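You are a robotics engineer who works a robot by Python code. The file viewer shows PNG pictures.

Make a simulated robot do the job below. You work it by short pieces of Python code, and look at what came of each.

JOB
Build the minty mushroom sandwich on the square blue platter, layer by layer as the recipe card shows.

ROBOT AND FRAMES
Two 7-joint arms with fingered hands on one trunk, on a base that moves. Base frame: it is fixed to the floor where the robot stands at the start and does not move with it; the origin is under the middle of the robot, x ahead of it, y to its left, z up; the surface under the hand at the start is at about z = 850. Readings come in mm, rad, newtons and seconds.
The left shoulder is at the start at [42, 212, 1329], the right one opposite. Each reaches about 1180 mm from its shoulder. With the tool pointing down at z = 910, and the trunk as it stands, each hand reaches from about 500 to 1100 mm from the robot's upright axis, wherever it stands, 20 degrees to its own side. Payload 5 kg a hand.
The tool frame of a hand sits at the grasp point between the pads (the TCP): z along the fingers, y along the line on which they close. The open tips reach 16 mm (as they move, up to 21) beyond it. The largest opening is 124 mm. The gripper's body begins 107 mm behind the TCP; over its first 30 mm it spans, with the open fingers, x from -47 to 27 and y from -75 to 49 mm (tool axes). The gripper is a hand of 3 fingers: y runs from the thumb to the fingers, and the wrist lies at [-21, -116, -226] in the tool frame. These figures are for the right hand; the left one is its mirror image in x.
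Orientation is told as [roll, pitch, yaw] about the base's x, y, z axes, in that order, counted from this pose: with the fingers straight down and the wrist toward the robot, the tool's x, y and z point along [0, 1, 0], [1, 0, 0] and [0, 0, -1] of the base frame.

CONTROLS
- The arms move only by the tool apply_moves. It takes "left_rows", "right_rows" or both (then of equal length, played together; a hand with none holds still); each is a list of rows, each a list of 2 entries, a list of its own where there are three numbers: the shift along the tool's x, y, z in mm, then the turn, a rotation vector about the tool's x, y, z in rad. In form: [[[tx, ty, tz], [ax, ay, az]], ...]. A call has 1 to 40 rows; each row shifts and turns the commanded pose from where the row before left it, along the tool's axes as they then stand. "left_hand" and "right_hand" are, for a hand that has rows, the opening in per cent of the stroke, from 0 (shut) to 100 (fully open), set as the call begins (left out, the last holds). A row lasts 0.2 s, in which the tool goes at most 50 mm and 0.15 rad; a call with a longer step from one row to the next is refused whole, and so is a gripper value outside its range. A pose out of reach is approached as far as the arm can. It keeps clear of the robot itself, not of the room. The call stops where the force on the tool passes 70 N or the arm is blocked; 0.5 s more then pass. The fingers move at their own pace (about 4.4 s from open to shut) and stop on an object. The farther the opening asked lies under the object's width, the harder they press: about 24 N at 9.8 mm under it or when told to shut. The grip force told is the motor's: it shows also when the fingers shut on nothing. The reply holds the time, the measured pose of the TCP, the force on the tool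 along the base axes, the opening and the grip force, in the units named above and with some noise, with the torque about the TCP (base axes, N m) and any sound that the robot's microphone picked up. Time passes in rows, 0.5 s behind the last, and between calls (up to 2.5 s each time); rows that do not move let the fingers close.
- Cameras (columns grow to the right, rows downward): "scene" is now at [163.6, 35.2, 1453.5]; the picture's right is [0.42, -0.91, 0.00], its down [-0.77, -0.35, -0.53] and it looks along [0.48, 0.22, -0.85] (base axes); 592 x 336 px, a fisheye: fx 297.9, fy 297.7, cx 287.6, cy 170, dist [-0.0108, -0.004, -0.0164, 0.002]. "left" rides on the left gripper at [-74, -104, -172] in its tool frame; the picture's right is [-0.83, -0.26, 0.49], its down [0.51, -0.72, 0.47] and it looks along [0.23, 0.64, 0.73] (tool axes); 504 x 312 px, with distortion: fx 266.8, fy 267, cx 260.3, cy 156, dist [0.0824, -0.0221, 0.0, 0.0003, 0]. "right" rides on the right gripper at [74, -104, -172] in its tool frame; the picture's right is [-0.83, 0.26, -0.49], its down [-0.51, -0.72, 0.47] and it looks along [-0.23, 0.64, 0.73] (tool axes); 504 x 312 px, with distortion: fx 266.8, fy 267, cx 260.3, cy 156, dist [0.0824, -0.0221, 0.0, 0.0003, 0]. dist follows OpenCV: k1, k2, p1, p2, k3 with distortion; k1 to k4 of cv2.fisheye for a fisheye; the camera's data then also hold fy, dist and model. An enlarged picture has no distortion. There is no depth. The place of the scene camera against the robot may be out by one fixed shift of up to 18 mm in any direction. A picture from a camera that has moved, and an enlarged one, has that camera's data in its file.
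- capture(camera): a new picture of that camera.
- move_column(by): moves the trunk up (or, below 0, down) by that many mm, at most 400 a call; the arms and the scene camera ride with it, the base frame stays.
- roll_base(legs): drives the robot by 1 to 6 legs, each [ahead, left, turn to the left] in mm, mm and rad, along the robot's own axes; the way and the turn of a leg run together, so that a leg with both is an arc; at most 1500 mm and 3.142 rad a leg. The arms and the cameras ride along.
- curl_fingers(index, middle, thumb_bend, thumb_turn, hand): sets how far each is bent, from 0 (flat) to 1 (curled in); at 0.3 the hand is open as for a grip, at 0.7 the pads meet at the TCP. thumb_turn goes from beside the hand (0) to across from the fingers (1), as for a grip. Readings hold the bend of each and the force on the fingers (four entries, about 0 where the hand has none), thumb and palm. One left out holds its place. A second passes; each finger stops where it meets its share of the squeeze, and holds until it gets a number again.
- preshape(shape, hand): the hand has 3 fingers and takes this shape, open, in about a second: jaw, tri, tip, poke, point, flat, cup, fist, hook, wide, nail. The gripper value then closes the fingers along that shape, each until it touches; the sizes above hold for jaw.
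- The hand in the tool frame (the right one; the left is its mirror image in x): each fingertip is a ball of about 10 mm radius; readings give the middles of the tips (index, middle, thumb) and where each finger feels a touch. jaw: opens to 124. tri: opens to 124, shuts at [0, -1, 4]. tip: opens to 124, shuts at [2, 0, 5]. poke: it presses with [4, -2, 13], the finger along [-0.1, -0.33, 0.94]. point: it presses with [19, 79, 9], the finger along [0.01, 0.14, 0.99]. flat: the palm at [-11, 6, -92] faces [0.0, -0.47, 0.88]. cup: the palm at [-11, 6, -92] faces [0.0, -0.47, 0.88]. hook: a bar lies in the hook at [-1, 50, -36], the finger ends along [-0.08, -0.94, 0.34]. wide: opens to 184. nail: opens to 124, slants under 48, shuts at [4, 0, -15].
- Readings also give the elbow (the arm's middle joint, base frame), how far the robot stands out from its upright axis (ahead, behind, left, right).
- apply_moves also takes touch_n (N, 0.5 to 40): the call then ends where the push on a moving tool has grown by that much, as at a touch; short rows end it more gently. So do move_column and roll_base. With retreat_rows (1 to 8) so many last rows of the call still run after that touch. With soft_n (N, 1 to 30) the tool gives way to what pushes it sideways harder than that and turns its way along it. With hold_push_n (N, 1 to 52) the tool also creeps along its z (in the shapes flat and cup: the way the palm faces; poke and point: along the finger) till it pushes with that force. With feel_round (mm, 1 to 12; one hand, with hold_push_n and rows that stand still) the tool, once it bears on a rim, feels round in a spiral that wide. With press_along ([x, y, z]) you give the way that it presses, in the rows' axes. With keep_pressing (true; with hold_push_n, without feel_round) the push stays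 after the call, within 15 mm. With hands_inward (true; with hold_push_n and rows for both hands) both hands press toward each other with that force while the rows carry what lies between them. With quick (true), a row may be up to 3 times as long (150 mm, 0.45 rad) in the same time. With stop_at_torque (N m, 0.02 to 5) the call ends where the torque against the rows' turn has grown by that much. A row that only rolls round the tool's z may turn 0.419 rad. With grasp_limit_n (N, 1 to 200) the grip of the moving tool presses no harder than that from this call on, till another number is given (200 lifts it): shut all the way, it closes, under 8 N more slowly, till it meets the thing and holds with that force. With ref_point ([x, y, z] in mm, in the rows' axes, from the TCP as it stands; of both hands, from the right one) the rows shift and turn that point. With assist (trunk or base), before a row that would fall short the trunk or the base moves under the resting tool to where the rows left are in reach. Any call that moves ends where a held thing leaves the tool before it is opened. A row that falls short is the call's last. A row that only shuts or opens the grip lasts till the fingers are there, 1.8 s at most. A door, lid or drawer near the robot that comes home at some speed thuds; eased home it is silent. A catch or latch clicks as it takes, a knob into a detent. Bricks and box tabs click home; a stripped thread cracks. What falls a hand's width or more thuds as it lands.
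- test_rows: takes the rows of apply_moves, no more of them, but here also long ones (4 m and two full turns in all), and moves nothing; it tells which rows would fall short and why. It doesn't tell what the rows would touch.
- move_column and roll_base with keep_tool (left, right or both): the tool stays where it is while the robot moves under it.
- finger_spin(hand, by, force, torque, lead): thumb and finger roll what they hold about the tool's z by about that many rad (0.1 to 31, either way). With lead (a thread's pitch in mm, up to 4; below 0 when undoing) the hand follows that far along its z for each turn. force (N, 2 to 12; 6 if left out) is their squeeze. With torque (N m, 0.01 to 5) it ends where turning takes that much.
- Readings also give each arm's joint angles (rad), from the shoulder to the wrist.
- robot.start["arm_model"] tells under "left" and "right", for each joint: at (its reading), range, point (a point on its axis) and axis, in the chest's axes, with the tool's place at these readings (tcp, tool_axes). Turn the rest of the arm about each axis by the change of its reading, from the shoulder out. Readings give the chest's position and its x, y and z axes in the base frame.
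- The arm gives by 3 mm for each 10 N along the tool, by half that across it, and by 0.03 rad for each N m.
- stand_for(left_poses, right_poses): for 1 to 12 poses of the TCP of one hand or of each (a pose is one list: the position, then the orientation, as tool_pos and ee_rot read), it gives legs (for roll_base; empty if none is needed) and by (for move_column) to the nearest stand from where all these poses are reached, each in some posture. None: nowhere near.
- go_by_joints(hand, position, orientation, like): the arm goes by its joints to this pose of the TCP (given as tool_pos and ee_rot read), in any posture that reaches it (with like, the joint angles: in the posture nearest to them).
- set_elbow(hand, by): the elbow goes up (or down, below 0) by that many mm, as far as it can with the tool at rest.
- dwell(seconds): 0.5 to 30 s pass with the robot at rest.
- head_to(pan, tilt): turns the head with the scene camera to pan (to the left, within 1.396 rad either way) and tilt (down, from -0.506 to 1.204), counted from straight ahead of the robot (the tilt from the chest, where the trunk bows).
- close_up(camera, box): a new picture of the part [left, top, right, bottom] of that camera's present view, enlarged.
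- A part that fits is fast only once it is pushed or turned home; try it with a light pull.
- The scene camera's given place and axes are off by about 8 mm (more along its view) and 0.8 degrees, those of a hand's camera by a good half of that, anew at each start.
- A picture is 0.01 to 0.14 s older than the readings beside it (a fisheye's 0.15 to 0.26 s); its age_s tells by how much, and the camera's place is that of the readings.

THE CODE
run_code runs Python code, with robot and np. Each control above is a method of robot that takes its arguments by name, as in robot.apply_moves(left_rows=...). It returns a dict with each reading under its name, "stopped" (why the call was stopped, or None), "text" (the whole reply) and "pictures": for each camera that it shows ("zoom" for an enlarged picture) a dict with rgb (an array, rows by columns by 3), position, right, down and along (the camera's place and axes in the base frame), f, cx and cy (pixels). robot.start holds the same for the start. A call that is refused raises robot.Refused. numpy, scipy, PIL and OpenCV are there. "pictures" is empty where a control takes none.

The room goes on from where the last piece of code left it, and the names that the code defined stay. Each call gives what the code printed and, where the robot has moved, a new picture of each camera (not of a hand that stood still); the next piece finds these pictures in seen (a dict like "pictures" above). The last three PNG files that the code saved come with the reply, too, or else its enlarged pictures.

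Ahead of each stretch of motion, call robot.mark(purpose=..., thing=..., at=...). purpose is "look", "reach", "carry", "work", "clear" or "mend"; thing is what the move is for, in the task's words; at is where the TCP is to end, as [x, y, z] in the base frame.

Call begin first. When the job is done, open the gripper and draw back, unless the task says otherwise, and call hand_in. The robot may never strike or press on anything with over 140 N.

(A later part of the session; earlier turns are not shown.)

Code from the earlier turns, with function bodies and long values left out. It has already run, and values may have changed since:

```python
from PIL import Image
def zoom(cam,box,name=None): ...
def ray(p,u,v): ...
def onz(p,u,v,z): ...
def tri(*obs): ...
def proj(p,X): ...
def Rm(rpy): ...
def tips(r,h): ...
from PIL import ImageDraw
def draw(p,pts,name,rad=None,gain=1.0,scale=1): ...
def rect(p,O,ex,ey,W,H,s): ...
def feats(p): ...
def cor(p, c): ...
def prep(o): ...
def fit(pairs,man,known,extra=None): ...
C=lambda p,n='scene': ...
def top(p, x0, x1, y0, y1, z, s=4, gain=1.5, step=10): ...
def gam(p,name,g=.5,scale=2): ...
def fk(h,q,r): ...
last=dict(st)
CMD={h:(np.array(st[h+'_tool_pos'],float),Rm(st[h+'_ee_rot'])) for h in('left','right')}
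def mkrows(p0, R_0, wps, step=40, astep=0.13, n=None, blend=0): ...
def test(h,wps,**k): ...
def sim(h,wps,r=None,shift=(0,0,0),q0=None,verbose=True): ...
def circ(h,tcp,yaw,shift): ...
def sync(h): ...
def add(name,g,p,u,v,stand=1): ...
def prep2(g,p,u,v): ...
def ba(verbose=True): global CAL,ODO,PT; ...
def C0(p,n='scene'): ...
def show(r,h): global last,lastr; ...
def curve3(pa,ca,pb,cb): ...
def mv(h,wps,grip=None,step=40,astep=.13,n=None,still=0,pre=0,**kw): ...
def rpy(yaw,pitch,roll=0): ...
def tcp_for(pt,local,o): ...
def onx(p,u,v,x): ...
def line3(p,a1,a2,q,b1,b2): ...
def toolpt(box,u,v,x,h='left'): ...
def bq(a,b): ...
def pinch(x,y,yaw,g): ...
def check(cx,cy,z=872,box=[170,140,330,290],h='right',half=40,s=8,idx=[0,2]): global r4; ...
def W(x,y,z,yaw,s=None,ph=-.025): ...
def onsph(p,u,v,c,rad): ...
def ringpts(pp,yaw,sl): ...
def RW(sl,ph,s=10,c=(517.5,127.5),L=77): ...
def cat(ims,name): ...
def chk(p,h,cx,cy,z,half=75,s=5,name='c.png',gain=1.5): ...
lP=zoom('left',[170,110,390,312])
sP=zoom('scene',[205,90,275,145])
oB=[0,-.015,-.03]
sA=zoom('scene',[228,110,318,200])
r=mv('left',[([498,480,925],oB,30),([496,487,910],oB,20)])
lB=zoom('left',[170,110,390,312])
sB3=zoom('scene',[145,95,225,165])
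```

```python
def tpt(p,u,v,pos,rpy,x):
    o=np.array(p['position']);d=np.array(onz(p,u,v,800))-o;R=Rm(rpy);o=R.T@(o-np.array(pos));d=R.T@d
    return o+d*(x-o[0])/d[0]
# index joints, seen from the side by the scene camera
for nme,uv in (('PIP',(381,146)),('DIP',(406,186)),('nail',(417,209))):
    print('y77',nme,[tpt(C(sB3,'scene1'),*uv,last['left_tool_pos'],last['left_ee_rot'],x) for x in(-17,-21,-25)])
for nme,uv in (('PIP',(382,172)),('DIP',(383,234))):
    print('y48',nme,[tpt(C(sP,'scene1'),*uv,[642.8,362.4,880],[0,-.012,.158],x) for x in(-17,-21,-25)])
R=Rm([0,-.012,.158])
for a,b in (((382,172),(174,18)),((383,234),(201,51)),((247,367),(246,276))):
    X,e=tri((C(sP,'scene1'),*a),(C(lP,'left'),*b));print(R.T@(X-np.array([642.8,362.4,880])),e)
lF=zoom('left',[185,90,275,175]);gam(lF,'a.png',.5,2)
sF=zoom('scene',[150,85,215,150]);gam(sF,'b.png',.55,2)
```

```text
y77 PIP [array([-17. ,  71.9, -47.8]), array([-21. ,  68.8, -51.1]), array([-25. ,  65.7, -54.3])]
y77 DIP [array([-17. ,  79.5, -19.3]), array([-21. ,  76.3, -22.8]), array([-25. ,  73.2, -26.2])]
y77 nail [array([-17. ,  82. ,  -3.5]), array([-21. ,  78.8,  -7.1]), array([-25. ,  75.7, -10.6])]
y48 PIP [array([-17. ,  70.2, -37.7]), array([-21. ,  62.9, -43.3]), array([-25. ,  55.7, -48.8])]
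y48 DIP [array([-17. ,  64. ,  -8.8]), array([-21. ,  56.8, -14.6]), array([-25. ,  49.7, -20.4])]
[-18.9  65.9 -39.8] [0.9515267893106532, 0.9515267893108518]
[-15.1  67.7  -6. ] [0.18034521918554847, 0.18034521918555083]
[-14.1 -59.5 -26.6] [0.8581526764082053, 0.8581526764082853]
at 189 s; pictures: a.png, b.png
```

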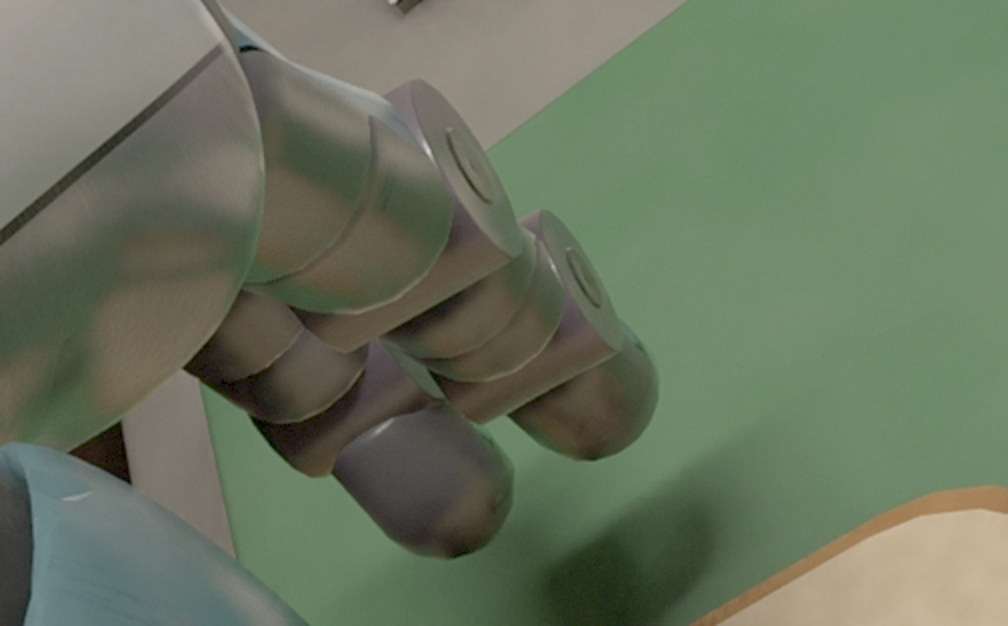

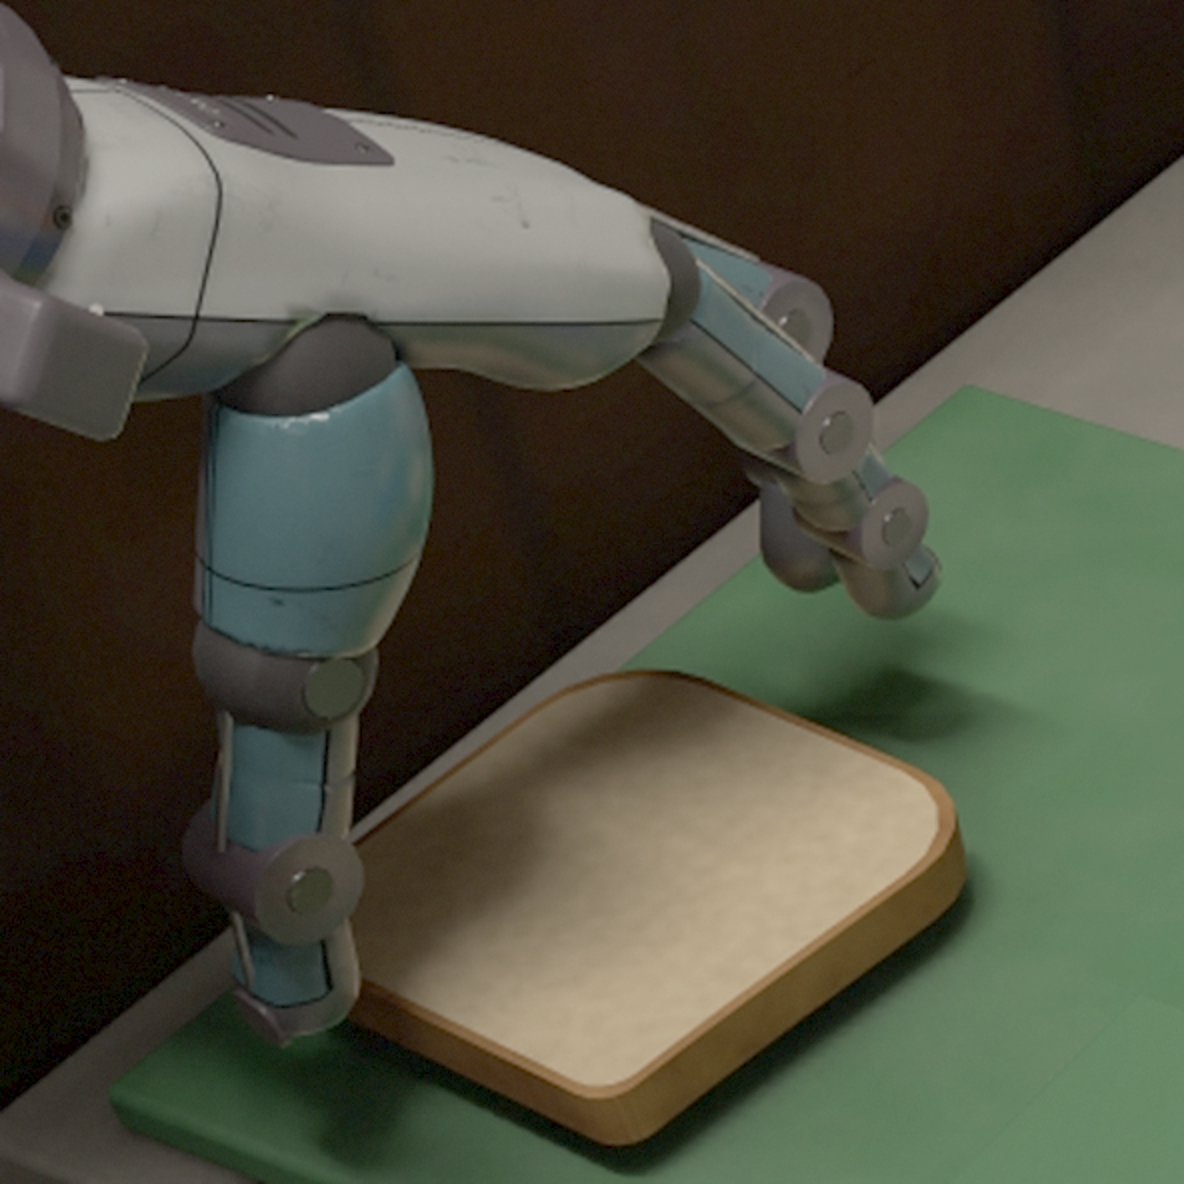

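```python
oB=[0,0,-.03]
r=mv('left',[([495.3,486,890],oB,20),([495.3,486,880],oB,8)],grip=68)
print(tips(last,'left'))
r=mv('left',[],grip=56.3,still=5,grasp_limit_n=4)
print(tips(last,'left'))
lB=zoom('left',[170,110,390,312]);gam(lB,'a.png',.6,2)
sB3=zoom('scene',[150,100,215,160]);gam(sB3,'b.png',.6,1)
```

```text
t: 190.4 | tool_pos: [497.6, 487.6, 878.5] | ee_rot: [0.003, 0.0, -0.027] | force: [0.4, 0.6, 0.2] | ft_torque: [0.0, 0.02, -0.02] | gripper_width: 119.2 | grasp_force: 0.0 | shape: wide | bend: [0.3, 0.3, 0.34, 0.97] | finger forces: [0.1, 0.1, 0.0, 0.0, 0.0, 0.1] | fingertips: [[-8.8, 71.8, 3.2], [14.6, 72.6, 4.0], [0.2, -72.7, 2.4]] | joint angles: [0.356, 1.051, 0.089, 1.435, 1.168, -0.998, -0.225] | elbow: [-50.0, 407.8, 1098.5] | stands out: [795.0, 260.0, 799.0, 421.0] | chest position: [-115.4, -218.9, 1334.6] | stops so far: 1
[[569.1 476.9 875.3]
 [570.6 500.2 874.5]
 [424.9 489.8 876.1]]
t: 192.5 | tool_pos: [497.4, 487.5, 878.6] | ee_rot: [0.003, 0.0, -0.027] | force: [-0.6, 0.6, 0.6] | mean force: [0.23, -0.08, 0.02] | ft_torque: [0.01, -0.03, 0.02] | gripper_width: 100.7 | grasp_force: 0.8 | shape: wide | bend: [0.34, 0.38, 0.39, 0.98] | finger forces: [0.1, 0.1, 0.0, 0.1, 0.0, 0.0] | fingertips: [[-7.4, 64.9, 5.8], [14.9, 59.2, 4.5], [0.0, -55.4, 3.4]] | joint angles: [0.356, 1.051, 0.089, 1.435, 1.169, -0.998, -0.225] | elbow: [-50.0, 407.8, 1098.5] | stands out: [795.0, 260.0, 799.0, 421.0] | chest position: [-115.5, -218.9, 1334.6] | stops so far: 1
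[[562.1 478.4 872.8]
 [557.  500.8 874.1]
 [442.  489.  875.2]]
at 193 s; pictures: scene, left, a.png, b.png
```

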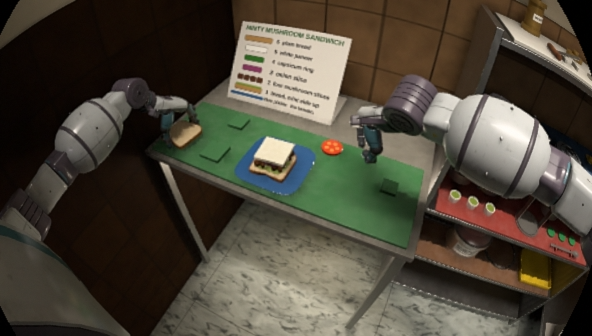

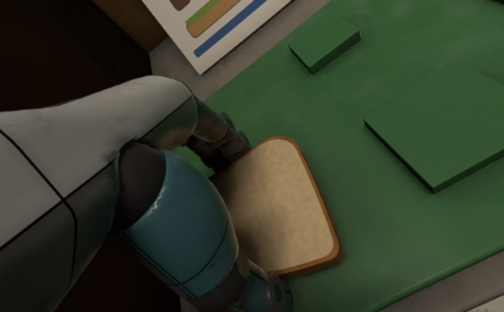

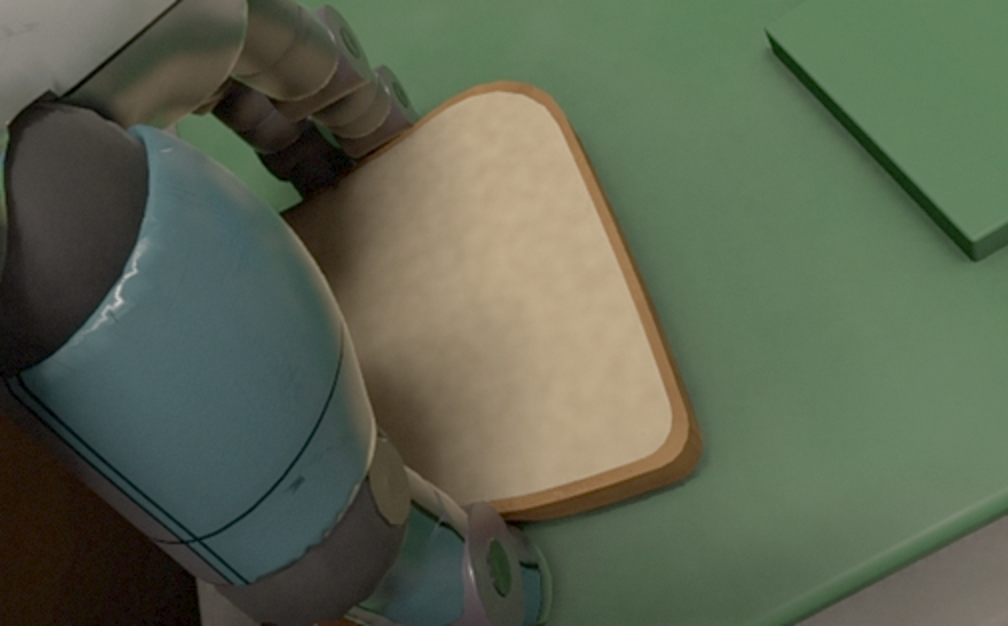

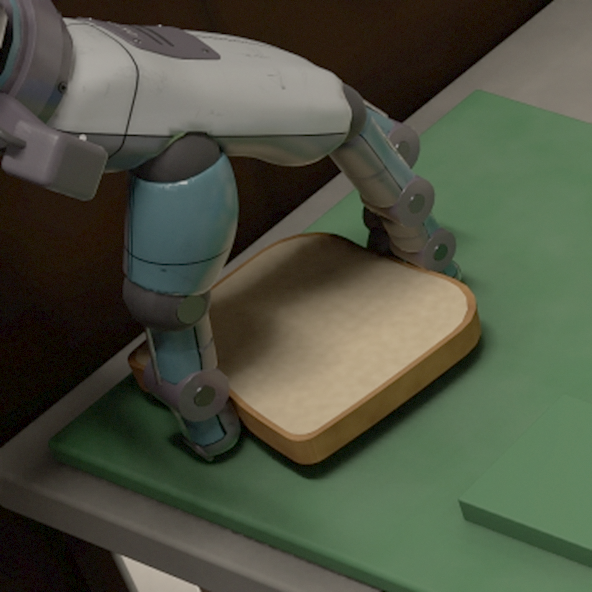

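```python
robot.mark(purpose='carry',thing='plain bread',at=[535,157,927])
r=mv('left',[([495.3,486,898],oB,5)])
lB2=zoom('left',[170,110,390,312]);gam(lB2,'a.png',.6,2)
sB4=zoom('scene',[150,100,215,160]);gam(sB4,'b.png',.6,1)
```

```text
t: 193.6 | tool_pos: [496.4, 488.1, 897.2] | ee_rot: [0.004, 0.001, -0.025] | force: [-0.3, 0.8, -0.5] | ft_torque: [0.02, 0.0, 0.0] | gripper_width: 102.8 | grasp_force: 0.8 | shape: wide | bend: [0.33, 0.38, 0.38, 0.98] | finger forces: [0.0, 0.0, 0.1, 0.0, 0.1, 0.0] | fingertips: [[-7.6, 66.8, 5.1], [14.9, 59.2, 4.5], [-0.2, -58.6, 4.4]] | joint angles: [0.354, 1.07, 0.101, 1.454, 1.176, -1.018, -0.209] | elbow: [-48.3, 415.4, 1102.8] | stands out: [795.0, 260.0, 799.0, 421.0] | chest position: [-115.6, -218.9, 1334.6] | stops so far: 1
at 194 s; pictures: scene, left, a.png, b.png
```

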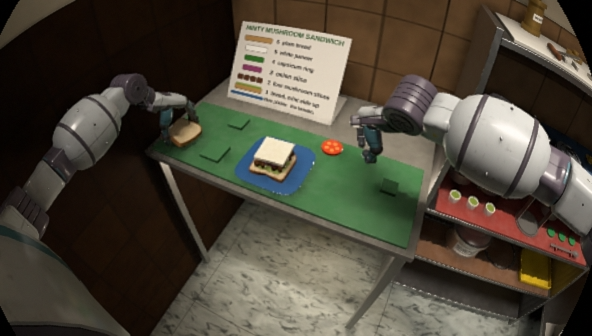

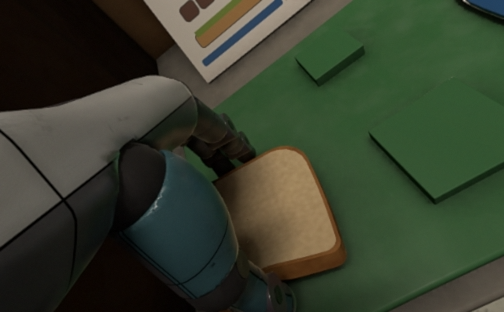

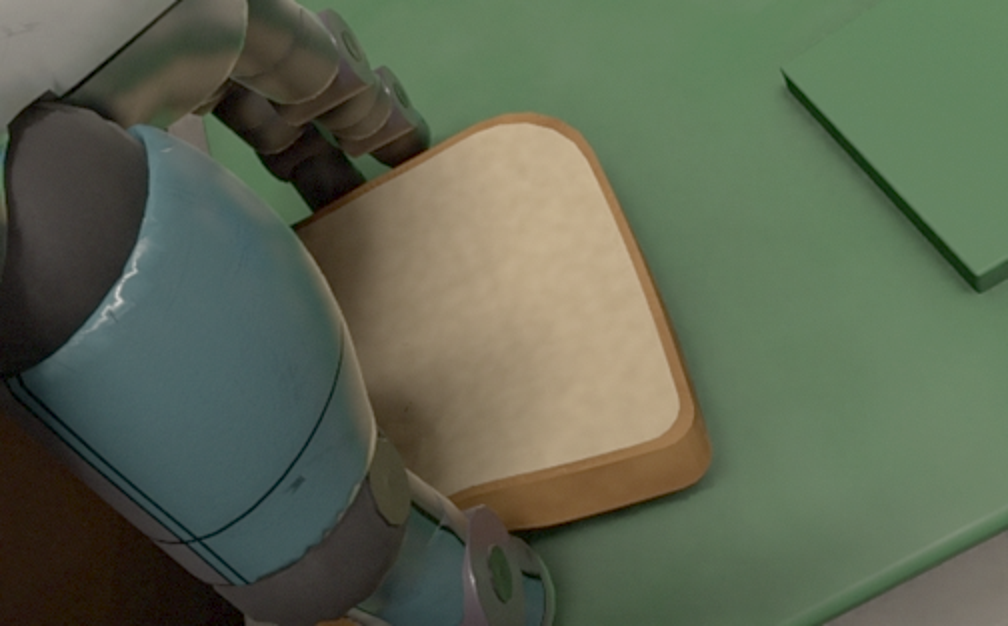

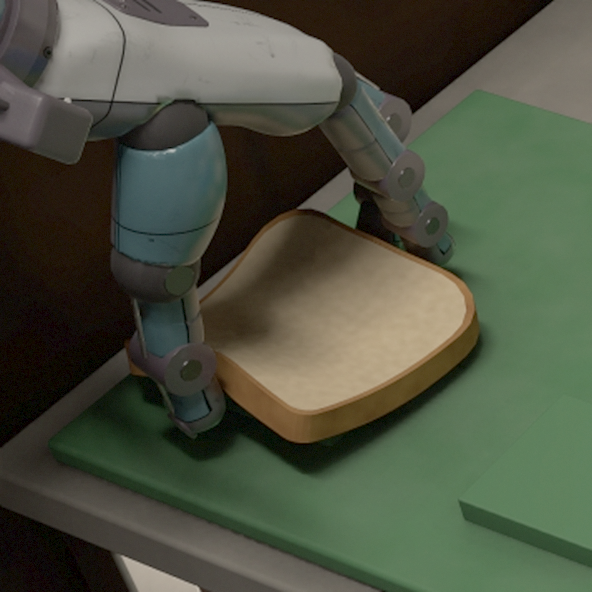

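```python
sB5=zoom('scene',[158,112,206,154]);c5=C(sB5,'scene1');print(sB5['rgb'].shape)
T=tips(last,'left');print(T,proj(c5,T))
im=Image.fromarray((255*(sB5['rgb']/255.)**.55).astype(np.uint8)).resize((sB5['rgb'].shape[1]*2,sB5['rgb'].shape[0]*2),Image.BICUBIC);d=ImageDraw.Draw(im)
for u,v in proj(c5,T)*2:d.ellipse([u-4,v-4,u+4,v+4],fill=(255,0,0))
im.save('a.png')
c4=C(sB4,'scene1')
for uv in((219,353),(222,388)):print([onx(c4,*uv,x) for x in(444,448,452,456)])
for a,b in(((303,413),(345,214)),((302,442),(354,237))):print(tri((c4,*a),(C(lB2,'left'),*b)))
```

```text
(592, 592, 3)
[[563.  478.9 892. ]
 [555.9 501.5 892.7]
 [437.8 489.4 892.9]] [[418.8 213.6]
 [367.1 205.7]
 [185.3 374.2]]
[array([444. , 467.4, 923.6]), array([448. , 473.6, 918.1]), array([452. , 479.9, 912.6]), array([456. , 486.2, 907.1])]
[array([444. , 474.5, 902.8]), array([448. , 480.9, 897.1]), array([452. , 487.2, 891.4]), array([456. , 493.6, 885.7])]
(array([449. , 438.7, 900.2]), [1.0266704910437598, 1.026670491043873])
(array([444.6, 441.3, 886.8]), [1.91141226562532, 1.9114122656254293])
at 194 s; pictures: a.png
```

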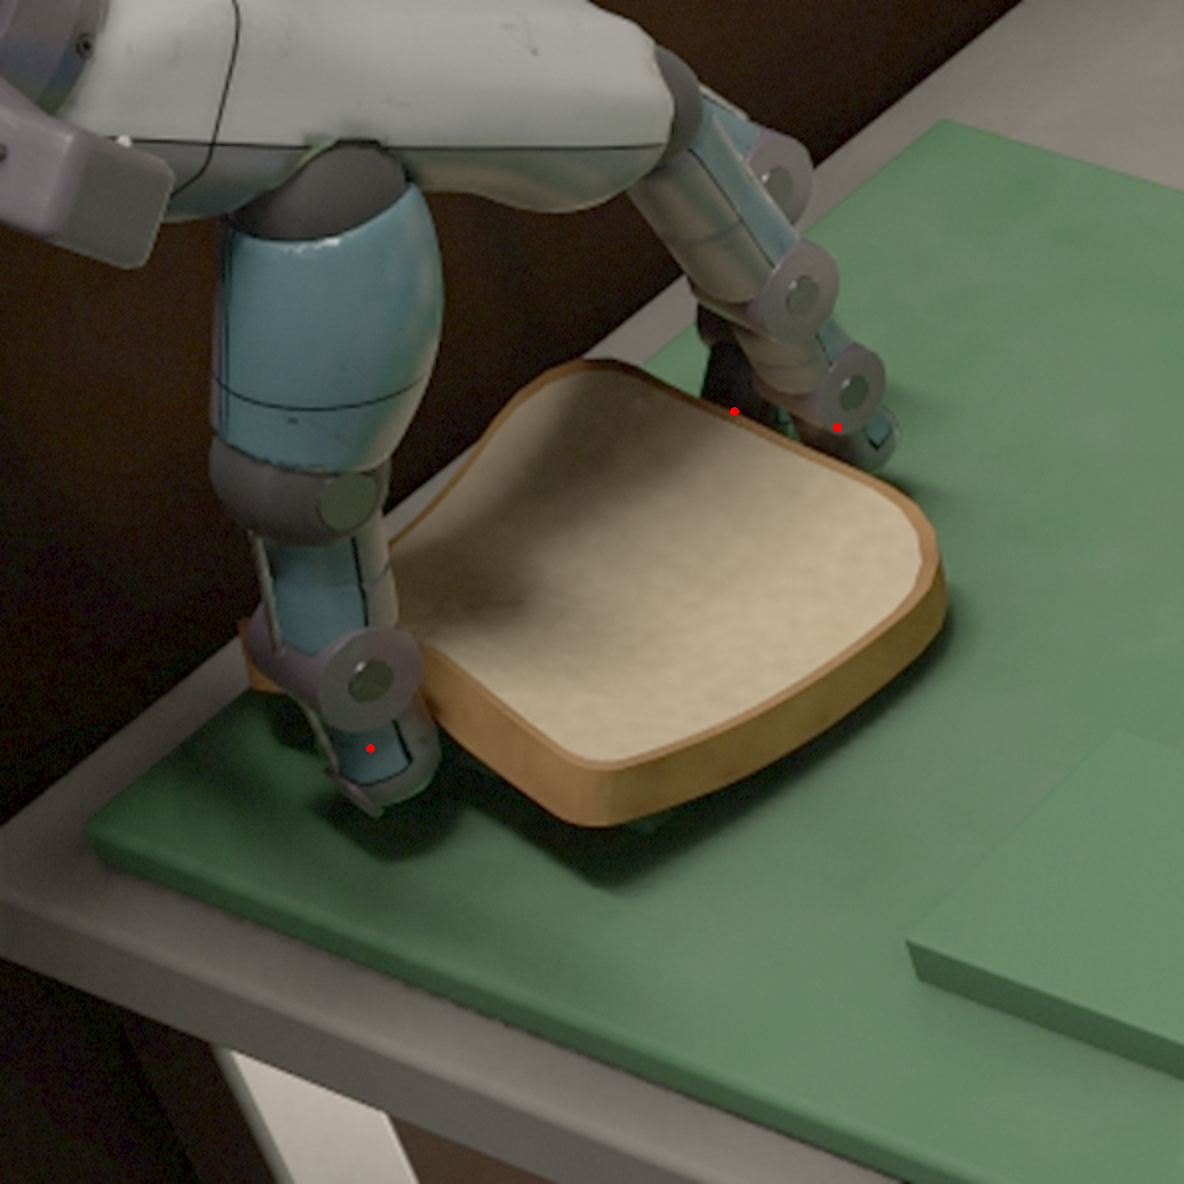

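```python
robot.mark(purpose='mend',thing='plain bread',at=[496,487,882])
r=mv('left',[([495.3,486,882.5],oB,7)])
r=robot.curl_fingers(hand='left',index=0.395);show(r,'left')
print(tips(last,'left'))
lB=zoom('left',[170,110,390,312]);gam(lB,'a.png',.6,2)
sB3=zoom('scene',[158,112,206,154]);gam(sB3,'b.png',.55,1)
```

```text
t: 194.6 | tool_pos: [496.1, 487.1, 881.3] | ee_rot: [0.002, -0.001, -0.027] | force: [-1.4, -0.2, -0.1] | ft_torque: [-0.05, 0.02, -0.03] | gripper_width: 102.8 | grasp_force: 0.9 | shape: wide | bend: [0.33, 0.38, 0.38, 0.98] | finger forces: [0.0, 0.1, 0.0, 0.0, 0.0, 0.0] | fingertips: [[-7.6, 66.8, 5.1], [14.9, 59.2, 4.5], [-0.2, -58.6, 4.4]] | joint angles: [0.353, 1.054, 0.093, 1.44, 1.169, -1.002, -0.222] | elbow: [-52.3, 410.0, 1095.4] | stands out: [795.0, 260.0, 799.0, 421.0] | chest position: [-115.4, -218.8, 1334.6] | stops so far: 1
t: 195.6 | tool_pos: [496.0, 487.1, 881.4] | ee_rot: [0.002, -0.001, -0.027] | force: [-0.5, 0.6, 0.6] | mean force: [0.19, -0.08, -0.03] | ft_torque: [0.01, -0.01, -0.02] | gripper_width: 111.7 | grasp_force: 0.0 | shape: fingers | bend: [0.33, 0.38, 0.38, 0.98] | finger forces: [0.1, 0.0, 0.0, 0.1, 0.0, 0.1] | fingertips: [[-7.4, 67.9, 4.5], [14.9, 59.2, 4.5], [-0.2, -58.6, 4.4]] | joint angles: [0.353, 1.054, 0.093, 1.44, 1.169, -1.002, -0.222] | elbow: [-49.0, 407.9, 1096.7] | stands out: [795.0, 260.0, 799.0, 421.0] | chest position: [-115.5, -218.9, 1334.6] | stops so far: 1
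[[563.7 477.9 877. ]
 [555.6 500.4 877. ]
 [437.4 488.5 876.9]]
at 196 s; pictures: scene, left, a.png, b.png
```

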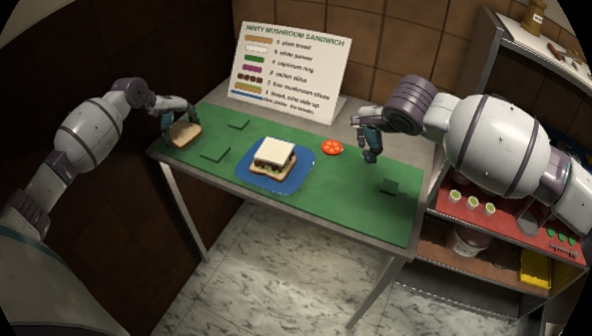

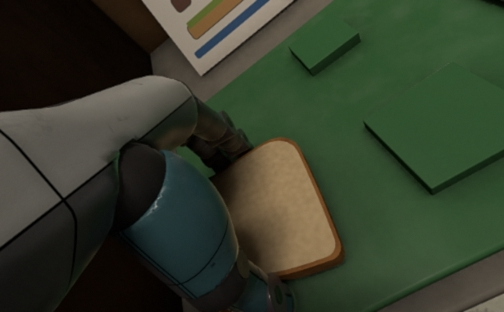

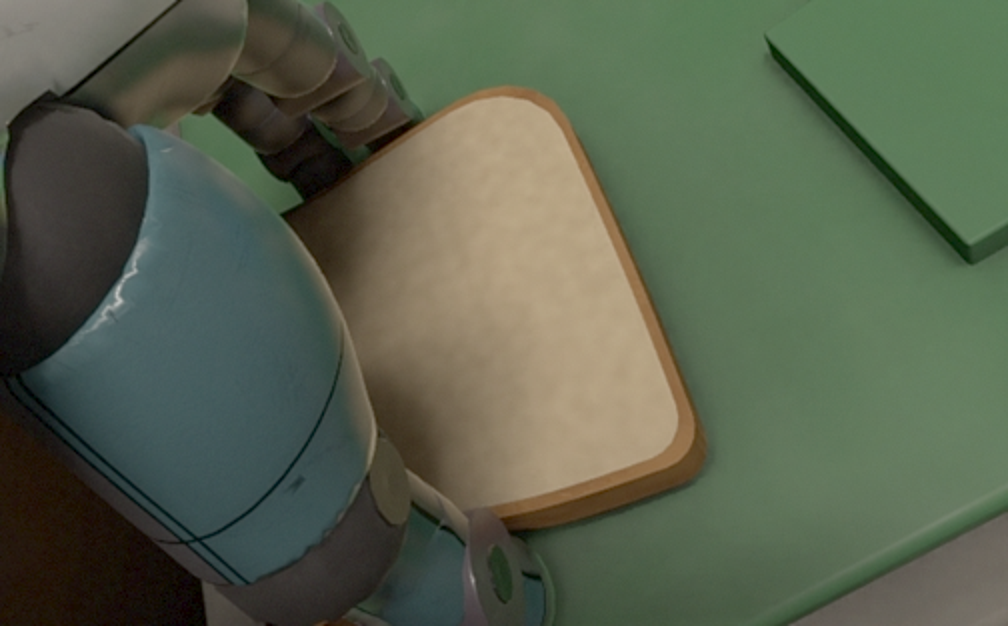

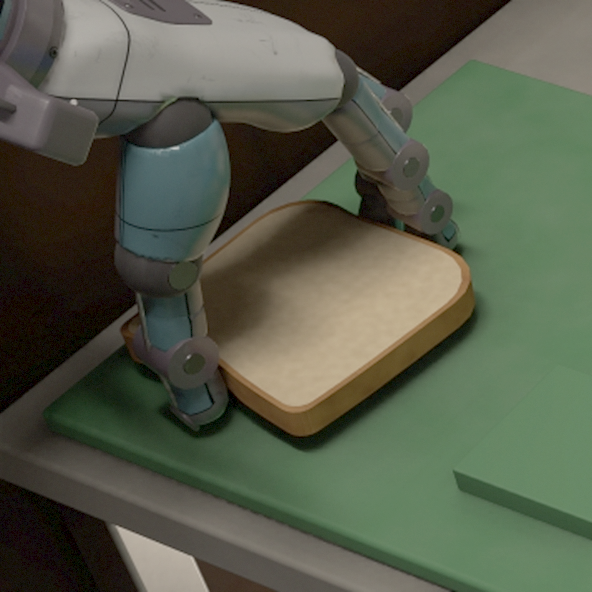

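```python
print(lastr['text'])
lF=zoom('left',[195,110,275,180]);gam(lF,'a.png',.5,2)
sF=zoom('scene',[180,115,204,139]);gam(sF,'b.png',.5,1)
```

```text
t: 195.6
left_tool_pos: [496.0, 487.1, 881.4]
left_ee_rot: [0.002, -0.001, -0.027]
left_force: [-0.5, 0.6, 0.6]
left_mean force: [0.19, -0.08, -0.03]
left_ft_torque: [0.01, -0.01, -0.02]
left_gripper_width: 111.7
left_grasp_force: 0.0
left_shape: fingers
left_bend: [0.33, 0.38, 0.38, 0.98]
left_finger forces: [0.1, 0.0, 0.0, 0.1, 0.0, 0.1]
left_fingertips: [[-7.4, 67.9, 4.5], [14.9, 59.2, 4.5], [-0.2, -58.6, 4.4]]
left_joint angles: [0.353, 1.054, 0.093, 1.44, 1.169, -1.002, -0.222]
left_elbow: [-49.0, 407.9, 1096.7]
right_tool_pos: [590.0, -74.1, 971.8]
right_ee_rot: [0.002, 0.005, 0.55]
right_force: [-0.3, -0.7, -0.4]
right_mean force: [-0.16, -0.03, -0.22]
right_ft_torque: [-0.03, 0.0, -0.01]
right_gripper_width: 15.6
right_grasp_force: 0.0
right_shape: nail
right_bend: [0.73, 0.93, 0.5, 1.0]
right_finger forces: [0.0, 0.0, 0.0, 0.0, 0.1, 0.1]
right_fingertips: [[4.8, 18.1, -14.3], [-12.2, -4.3, -57.2], [2.8, -19.1, -16.4]]
right_joint angles: [1.698, 0.361, -1.618, 1.655, -2.239, 1.035, -2.227]
right_elbow: [353.1, -567.4, 1245.5]
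trunk travel left (down, up): [-513.0, 50.0]
robot x, y, heading: [-135.5, -218.6, -0.003]
stands out: [795.0, 260.0, 799.0, 421.0]
chest position: [-115.5, -218.9, 1334.6]
chest axes: [[0.9544, -0.0008, -0.2986], [0.0009, 1.0, 0.0], [0.2986, -0.0003, 0.9544]]
head pan, tilt: [0.499, 0.819]
stops so far: 1
at 196 s; pictures: a.png, b.png
```

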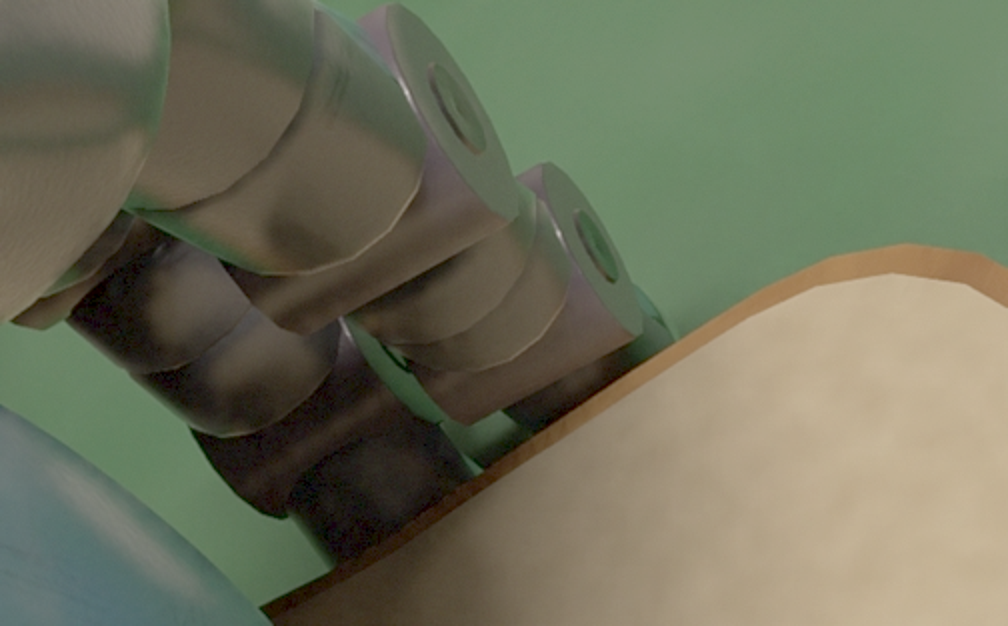

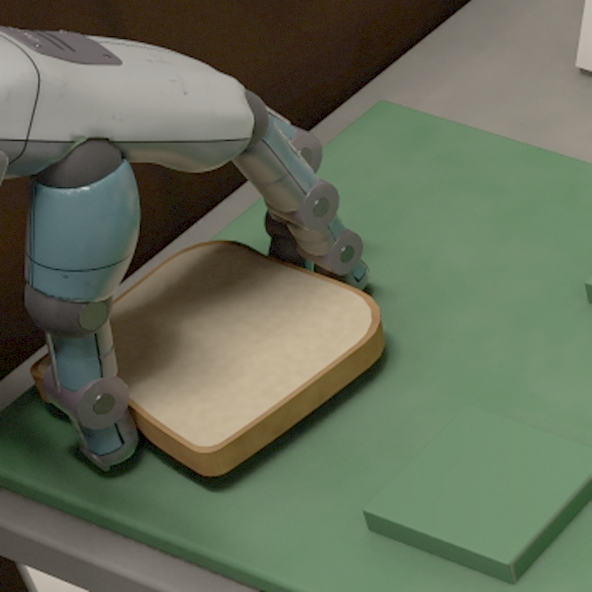

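```python
r=robot.dwell(seconds=.5);show(r,'left')
lB=zoom('left',[170,110,390,312]);chk(C(lB,'left'),'left',497,489,889,half=90,s=4,gain=2.5)
sB3=zoom('scene',[158,112,206,154]);chk(C(sB3,'scene1'),'left',497,489,889,half=90,s=4,gain=2.5,name='b.png')
```

```text
t: 196.1 | tool_pos: [496.0, 487.1, 881.5] | ee_rot: [0.002, -0.001, -0.027] | force: [0.4, 0.9, -0.5] | mean force: [-0.39, 0.13, -0.32] | ft_torque: [0.03, -0.04, 0.01] | gripper_width: 109.6 | grasp_force: 0.1 | shape: fingers | bend: [0.34, 0.38, 0.38, 0.98] | finger forces: [0.0, 0.1, 0.0, 0.0, 0.0, 0.0] | fingertips: [[-7.6, 66.2, 4.6], [14.9, 59.2, 4.5], [-0.2, -58.6, 4.4]] | joint angles: [0.353, 1.054, 0.093, 1.44, 1.169, -1.002, -0.222] | elbow: [-49.0, 407.9, 1096.7] | stands out: [795.0, 260.0, 799.0, 421.0] | chest position: [-115.6, -218.9, 1334.6] | stops so far: 1
at 196 s; pictures: scene, c.png, b.png
```

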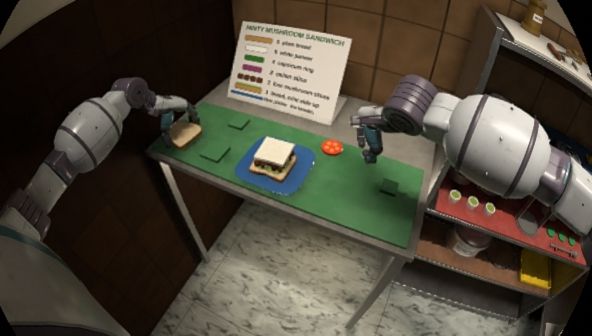

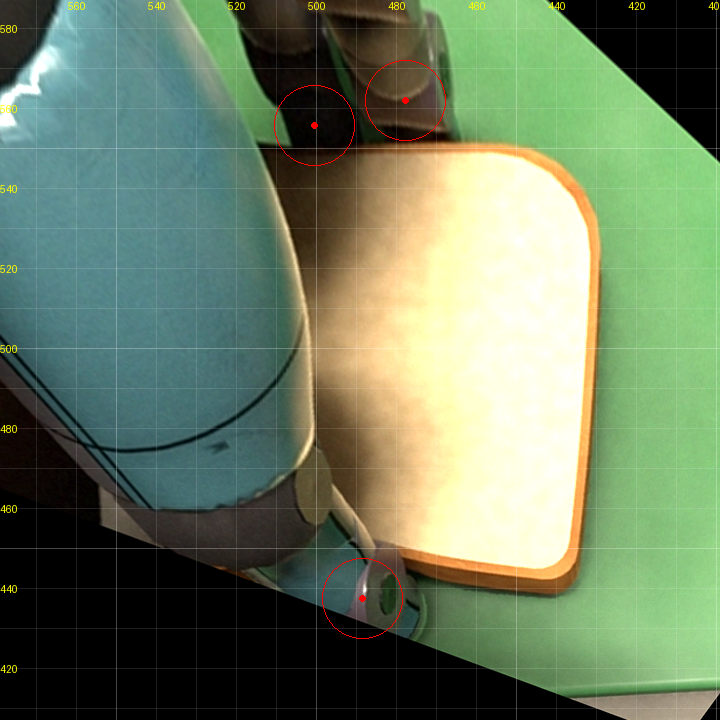

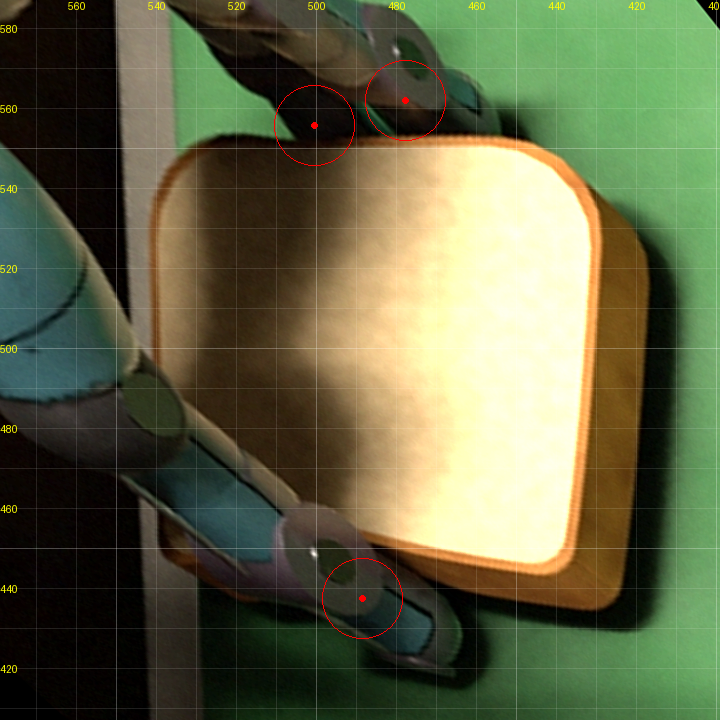

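```python
r=robot.dwell(seconds=2);show(r,'left')
print(tips(last,'left'))
lB=zoom('left',[170,110,390,312]);gam(lB,'a.png',.6,2)
```

```text
t: 198.1 | tool_pos: [496.0, 487.1, 881.5] | ee_rot: [0.002, -0.001, -0.027] | force: [-0.4, -0.4, -0.3] | mean force: [-0.23, 0.03, -0.11] | ft_torque: [0.0, -0.03, 0.02] | gripper_width: 101.9 | grasp_force: 0.2 | shape: fingers | bend: [0.39, 0.39, 0.38, 0.98] | finger forces: [0.0, 0.0, 0.0, 0.0, 0.0, 0.0] | fingertips: [[-8.0, 57.8, 5.4], [14.9, 59.2, 4.5], [-0.2, -58.6, 4.4]] | joint angles: [0.353, 1.054, 0.093, 1.44, 1.169, -1.002, -0.222] | elbow: [-49.0, 407.9, 1096.7] | stands out: [795.0, 260.0, 799.0, 421.0] | chest position: [-115.5, -218.9, 1334.6] | stops so far: 1
[[553.6 477.6 876.1]
 [555.6 500.4 877.1]
 [437.4 488.5 877. ]]
at 198 s; pictures: scene, left, a.png
```

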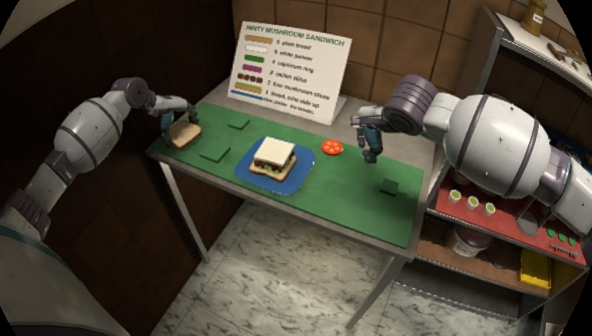

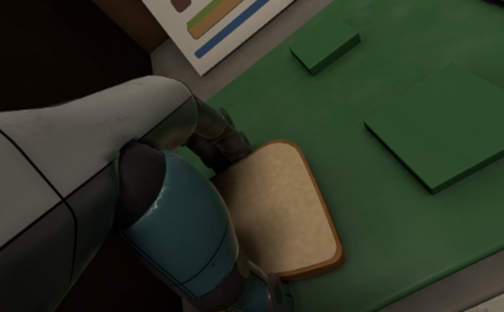

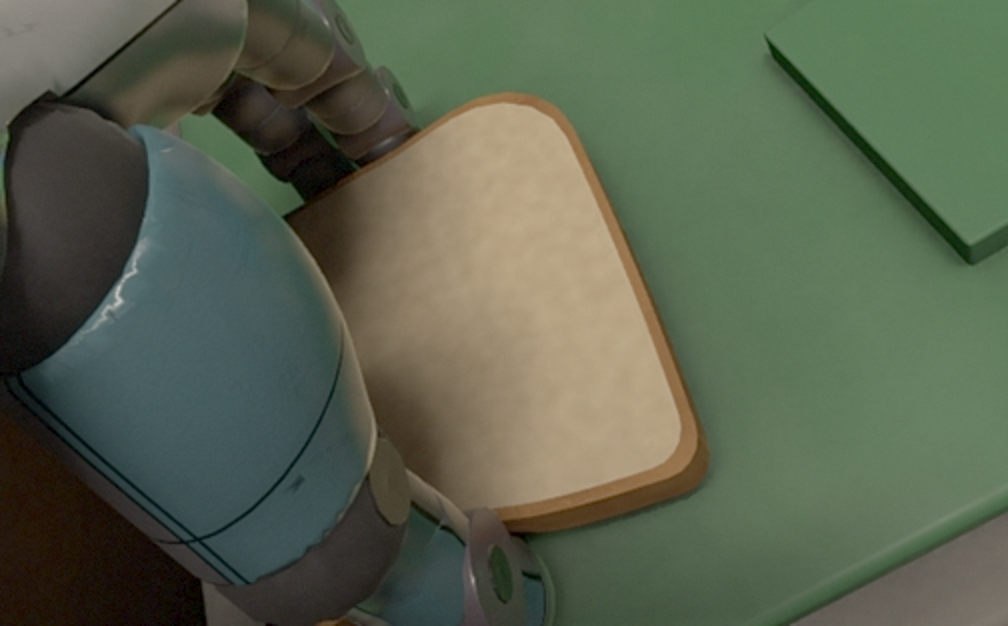

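```python
robot.mark(purpose='carry',thing='plain bread',at=[535,157,930])
r=mv('left',[([495.3,486,904],oB,5)])
lB2=zoom('left',[170,110,390,312]);gam(lB2,'a.png',.6,2)
sB4=zoom('scene',[158,112,206,154]);gam(sB4,'b.png',.55,2)
```

```text
t: 199.5 | tool_pos: [496.8, 487.0, 903.1] | ee_rot: [0.002, -0.001, -0.027] | force: [0.2, 0.0, -0.1] | ft_torque: [0.0, 0.01, 0.03] | gripper_width: 101.8 | grasp_force: 0.0 | shape: fingers | bend: [0.39, 0.39, 0.38, 0.98] | finger forces: [0.0, 0.2, 0.1, 0.1, 0.1, 0.1] | fingertips: [[-8.0, 57.8, 5.4], [15.5, 57.8, 5.0], [-0.2, -58.6, 4.4]] | joint angles: [0.353, 1.075, 0.106, 1.461, 1.18, -1.025, -0.204] | elbow: [-48.8, 417.5, 1104.4] | stands out: [795.0, 260.0, 799.0, 421.0] | chest position: [-115.7, -218.9, 1334.6] | stops so far: 1
at 200 s; pictures: scene, left, a.png, b.png
```

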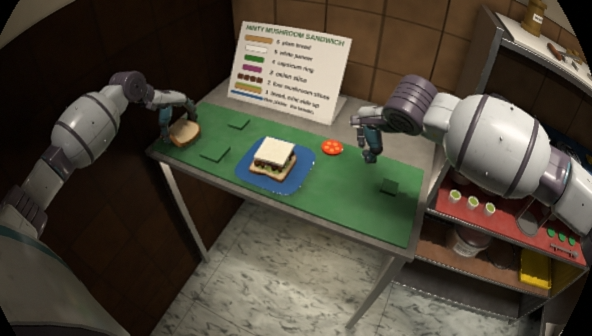

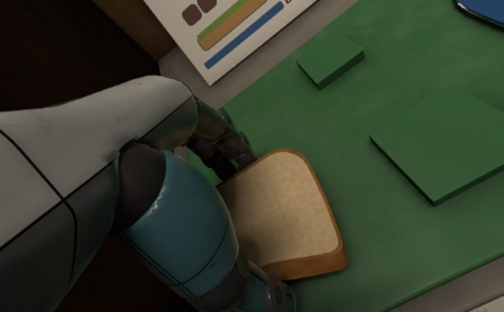

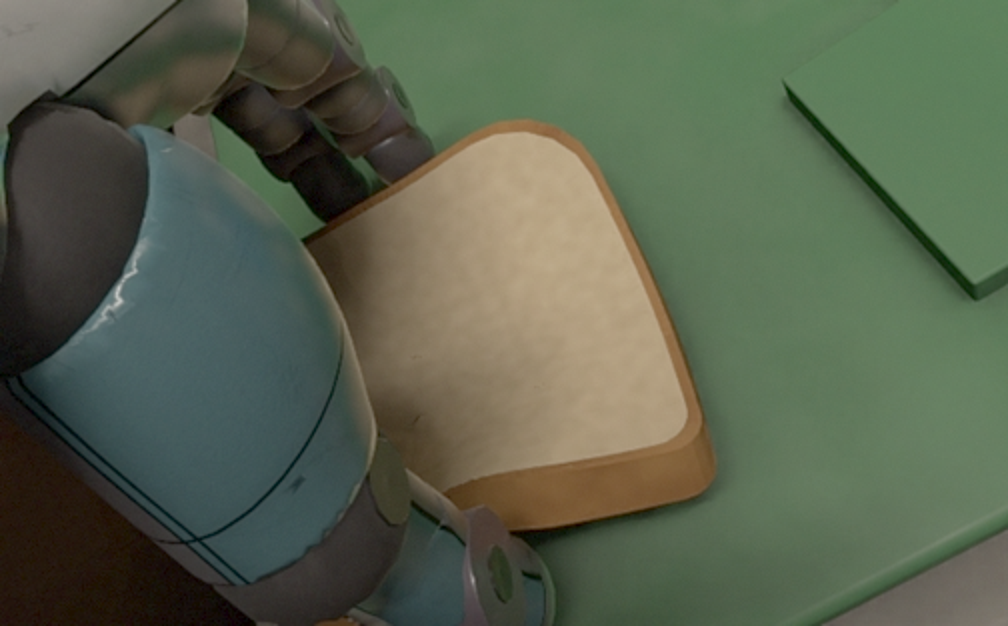

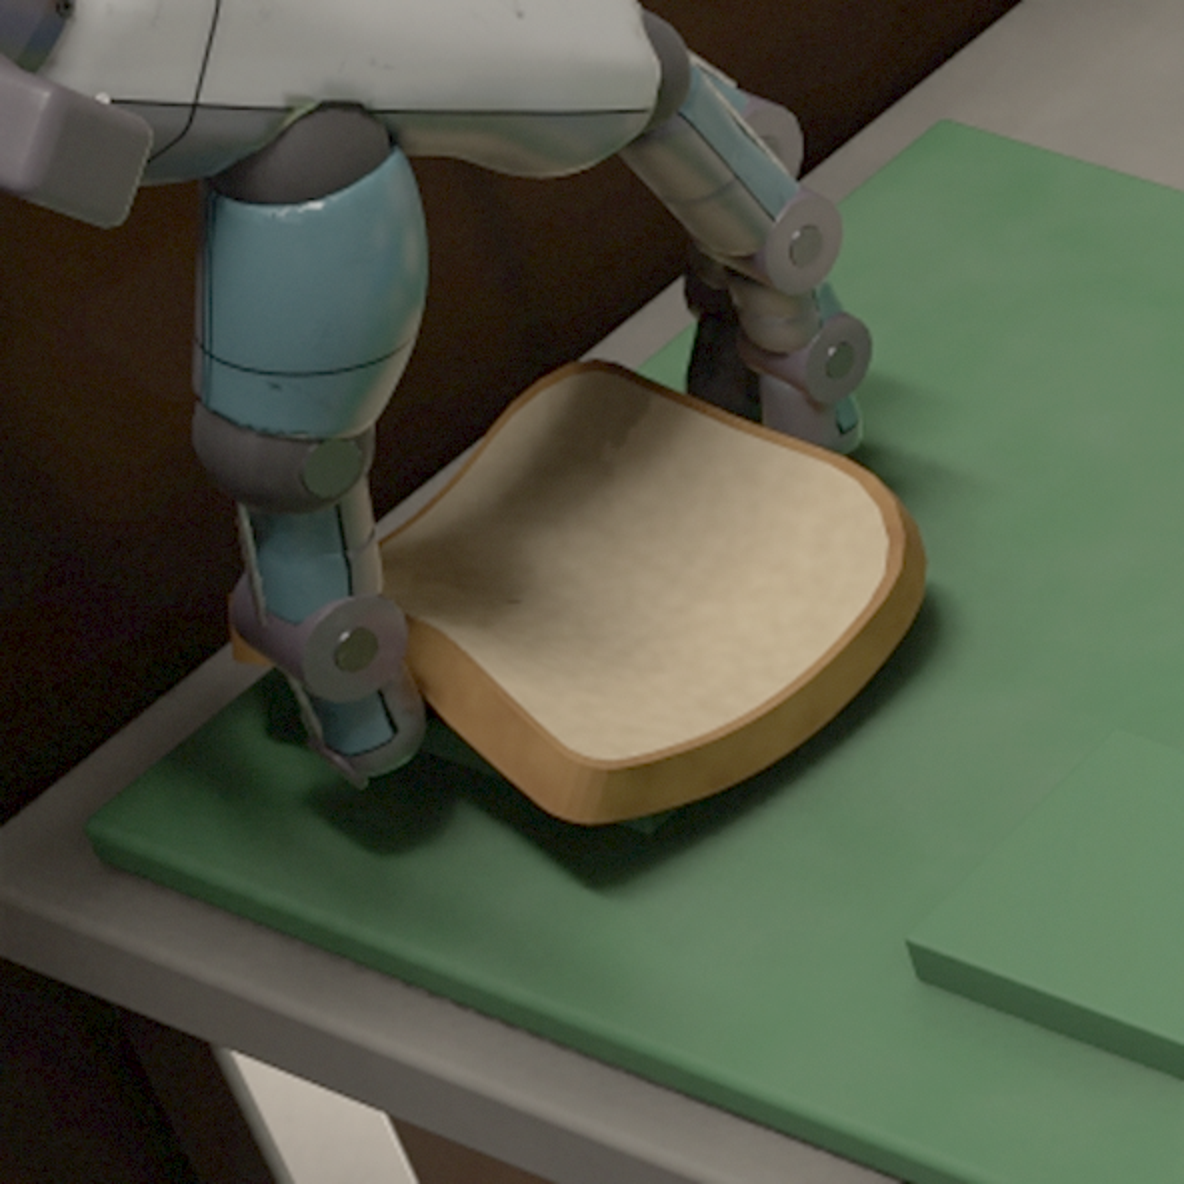

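```python
tb=[-0.2,-58.6,4.4]
def TW(x,z,ph,yaw,y=488.3,s=25,loc=None):
    o=[0,ph,yaw];return (np.round(tcp_for([x,y,z],loc or tb,o),1).tolist(),o,s)
for Y in (-.03,.12,.22):
    f=lambda k:-.03+(Y+.03)*k
    wps=[TW(438.5,884,-.14,f(0)),TW(443,883,-.4,f(.3)),TW(450,886,-.75,f(.7)),TW(455,889,-1.1,f(1)),TW(464,890,-1.1,f(1))]
    print('yaw',Y);test('left',wps);q=None
    for w in wps:
        q=sim('left',[w],q0=q,verbose=False);P=fk('left',q,last)[0];bulb=P[4]+.3*(P[5]-P[4])
        print(w[1][1],'elbow',P[3],'bulb',bulb,'wrist',P[5],q.round(2).tolist())
```

```text
yaw -0.03
every row is in reach
left fingertips at the last pose, as now bent (base frame): [[519.0, 480.0, 993.0], [519.0, 503.0, 993.0], [465.0, 490.0, 890.0]]
-0.14 elbow [ -79.1  405.8 1085.2] bulb [ 144.2  476.1 1085.8] wrist [ 350.5  512.5 1103.7] [0.23, 1.02, 0.23, 1.5, 1.2, -0.89, -0.26]
-0.4 elbow [-118.9  377.4 1042.8] bulb [  99.2  462.4 1047.9] wrist [ 301.5  514.1 1072.5] [0.11, 0.9, 0.4, 1.56, 1.29, -0.7, -0.44]
-0.75 elbow [-137.1  309.2  970.3] bulb [ 64.3 428.2 980.8] wrist [ 252.2  515.8 1015.3] [0.11, 0.68, 0.57, 1.57, 1.64, -0.57, -0.95]
-1.1 elbow [-91.2 209.3 900.6] bulb [ 72.7 376.3 906.5] wrist [224.9 516.7 942.3] [0.25, 0.42, 0.77, 1.49, 1.98, -0.76, -1.51]
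-1.1 elbow [-84.2 211.2 901.7] bulb [ 80.8 377.2 907.6] wrist [233.9 516.7 943.3] [0.27, 0.42, 0.76, 1.48, 1.98, -0.76, -1.51]
yaw 0.12
every row is in reach
left fingertips at the last pose, as now bent (base frame): [[519.0, 488.0, 993.0], [517.0, 511.0, 993.0], [465.0, 490.0, 890.0]]
-0.14 elbow [ -79.1  405.8 1085.2] bulb [ 144.2  476.1 1085.8] wrist [ 350.5  512.5 1103.7] [0.23, 1.02, 0.23, 1.5, 1.2, -0.89, -0.26]
-0.4 elbow [-121.4  376.2 1041.4] bulb [  97.7  458.5 1047.3] wrist [ 300.5  507.7 1072.5] [0.1, 0.9, 0.4, 1.58, 1.22, -0.68, -0.36]
-0.75 elbow [-154.4  318.4  981.1] bulb [ 55.3 422.3 986.5] wrist [ 250.4  494.9 1015.3] [0.05, 0.71, 0.53, 1.62, 1.48, -0.42, -0.74]
-1.1 elbow [-104.7  188.7  890.8] bulb [ 65.9 348.6 901.9] wrist [223.3 482.  942.3] [0.22, 0.37, 0.75, 1.58, 1.92, -0.57, -1.48]
-1.1 elbow [-97.7 191.  891.8] bulb [ 74.1 349.7 902.9] wrist [232.3 482.  943.3] [0.24, 0.38, 0.74, 1.56, 1.92, -0.57, -1.48]
yaw 0.22
every row is in reach
left fingertips at the last pose, as now bent (base frame): [[519.0, 494.0, 993.0], [514.0, 516.0, 993.0], [465.0, 490.0, 890.0]]
-0.14 elbow [ -79.1  405.8 1085.2] bulb [ 144.2  476.1 1085.8] wrist [ 350.5  512.5 1103.7] [0.23, 1.02, 0.23, 1.5, 1.2, -0.89, -0.26]
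-0.4 elbow [-122.7  375.  1039.9] bulb [  96.9  455.7 1046.6] wrist [ 300.   503.5 1072.5] [0.1, 0.9, 0.4, 1.59, 1.17, -0.67, -0.3]
-0.75 elbow [-162.3  322.5  986.5] bulb [ 51.7 417.3 989.4] wrist [ 250.4  481.  1015.3] [0.02, 0.72, 0.5, 1.66, 1.28, -0.34, -0.51]
-1.1 elbow [-116.9  182.4  888.5] bulb [ 61.3 333.8 900.9] wrist [225.  458.9 942.3] [0.19, 0.36, 0.72, 1.62, 1.9, -0.43, -1.48]
-1.1 elbow [-109.9  185.   889.3] bulb [ 69.4 335.  901.8] wrist [234.  458.9 943.3] [0.21, 0.36, 0.7, 1.61, 1.9, -0.42, -1.47]
at 200 s; pictures: scene
```

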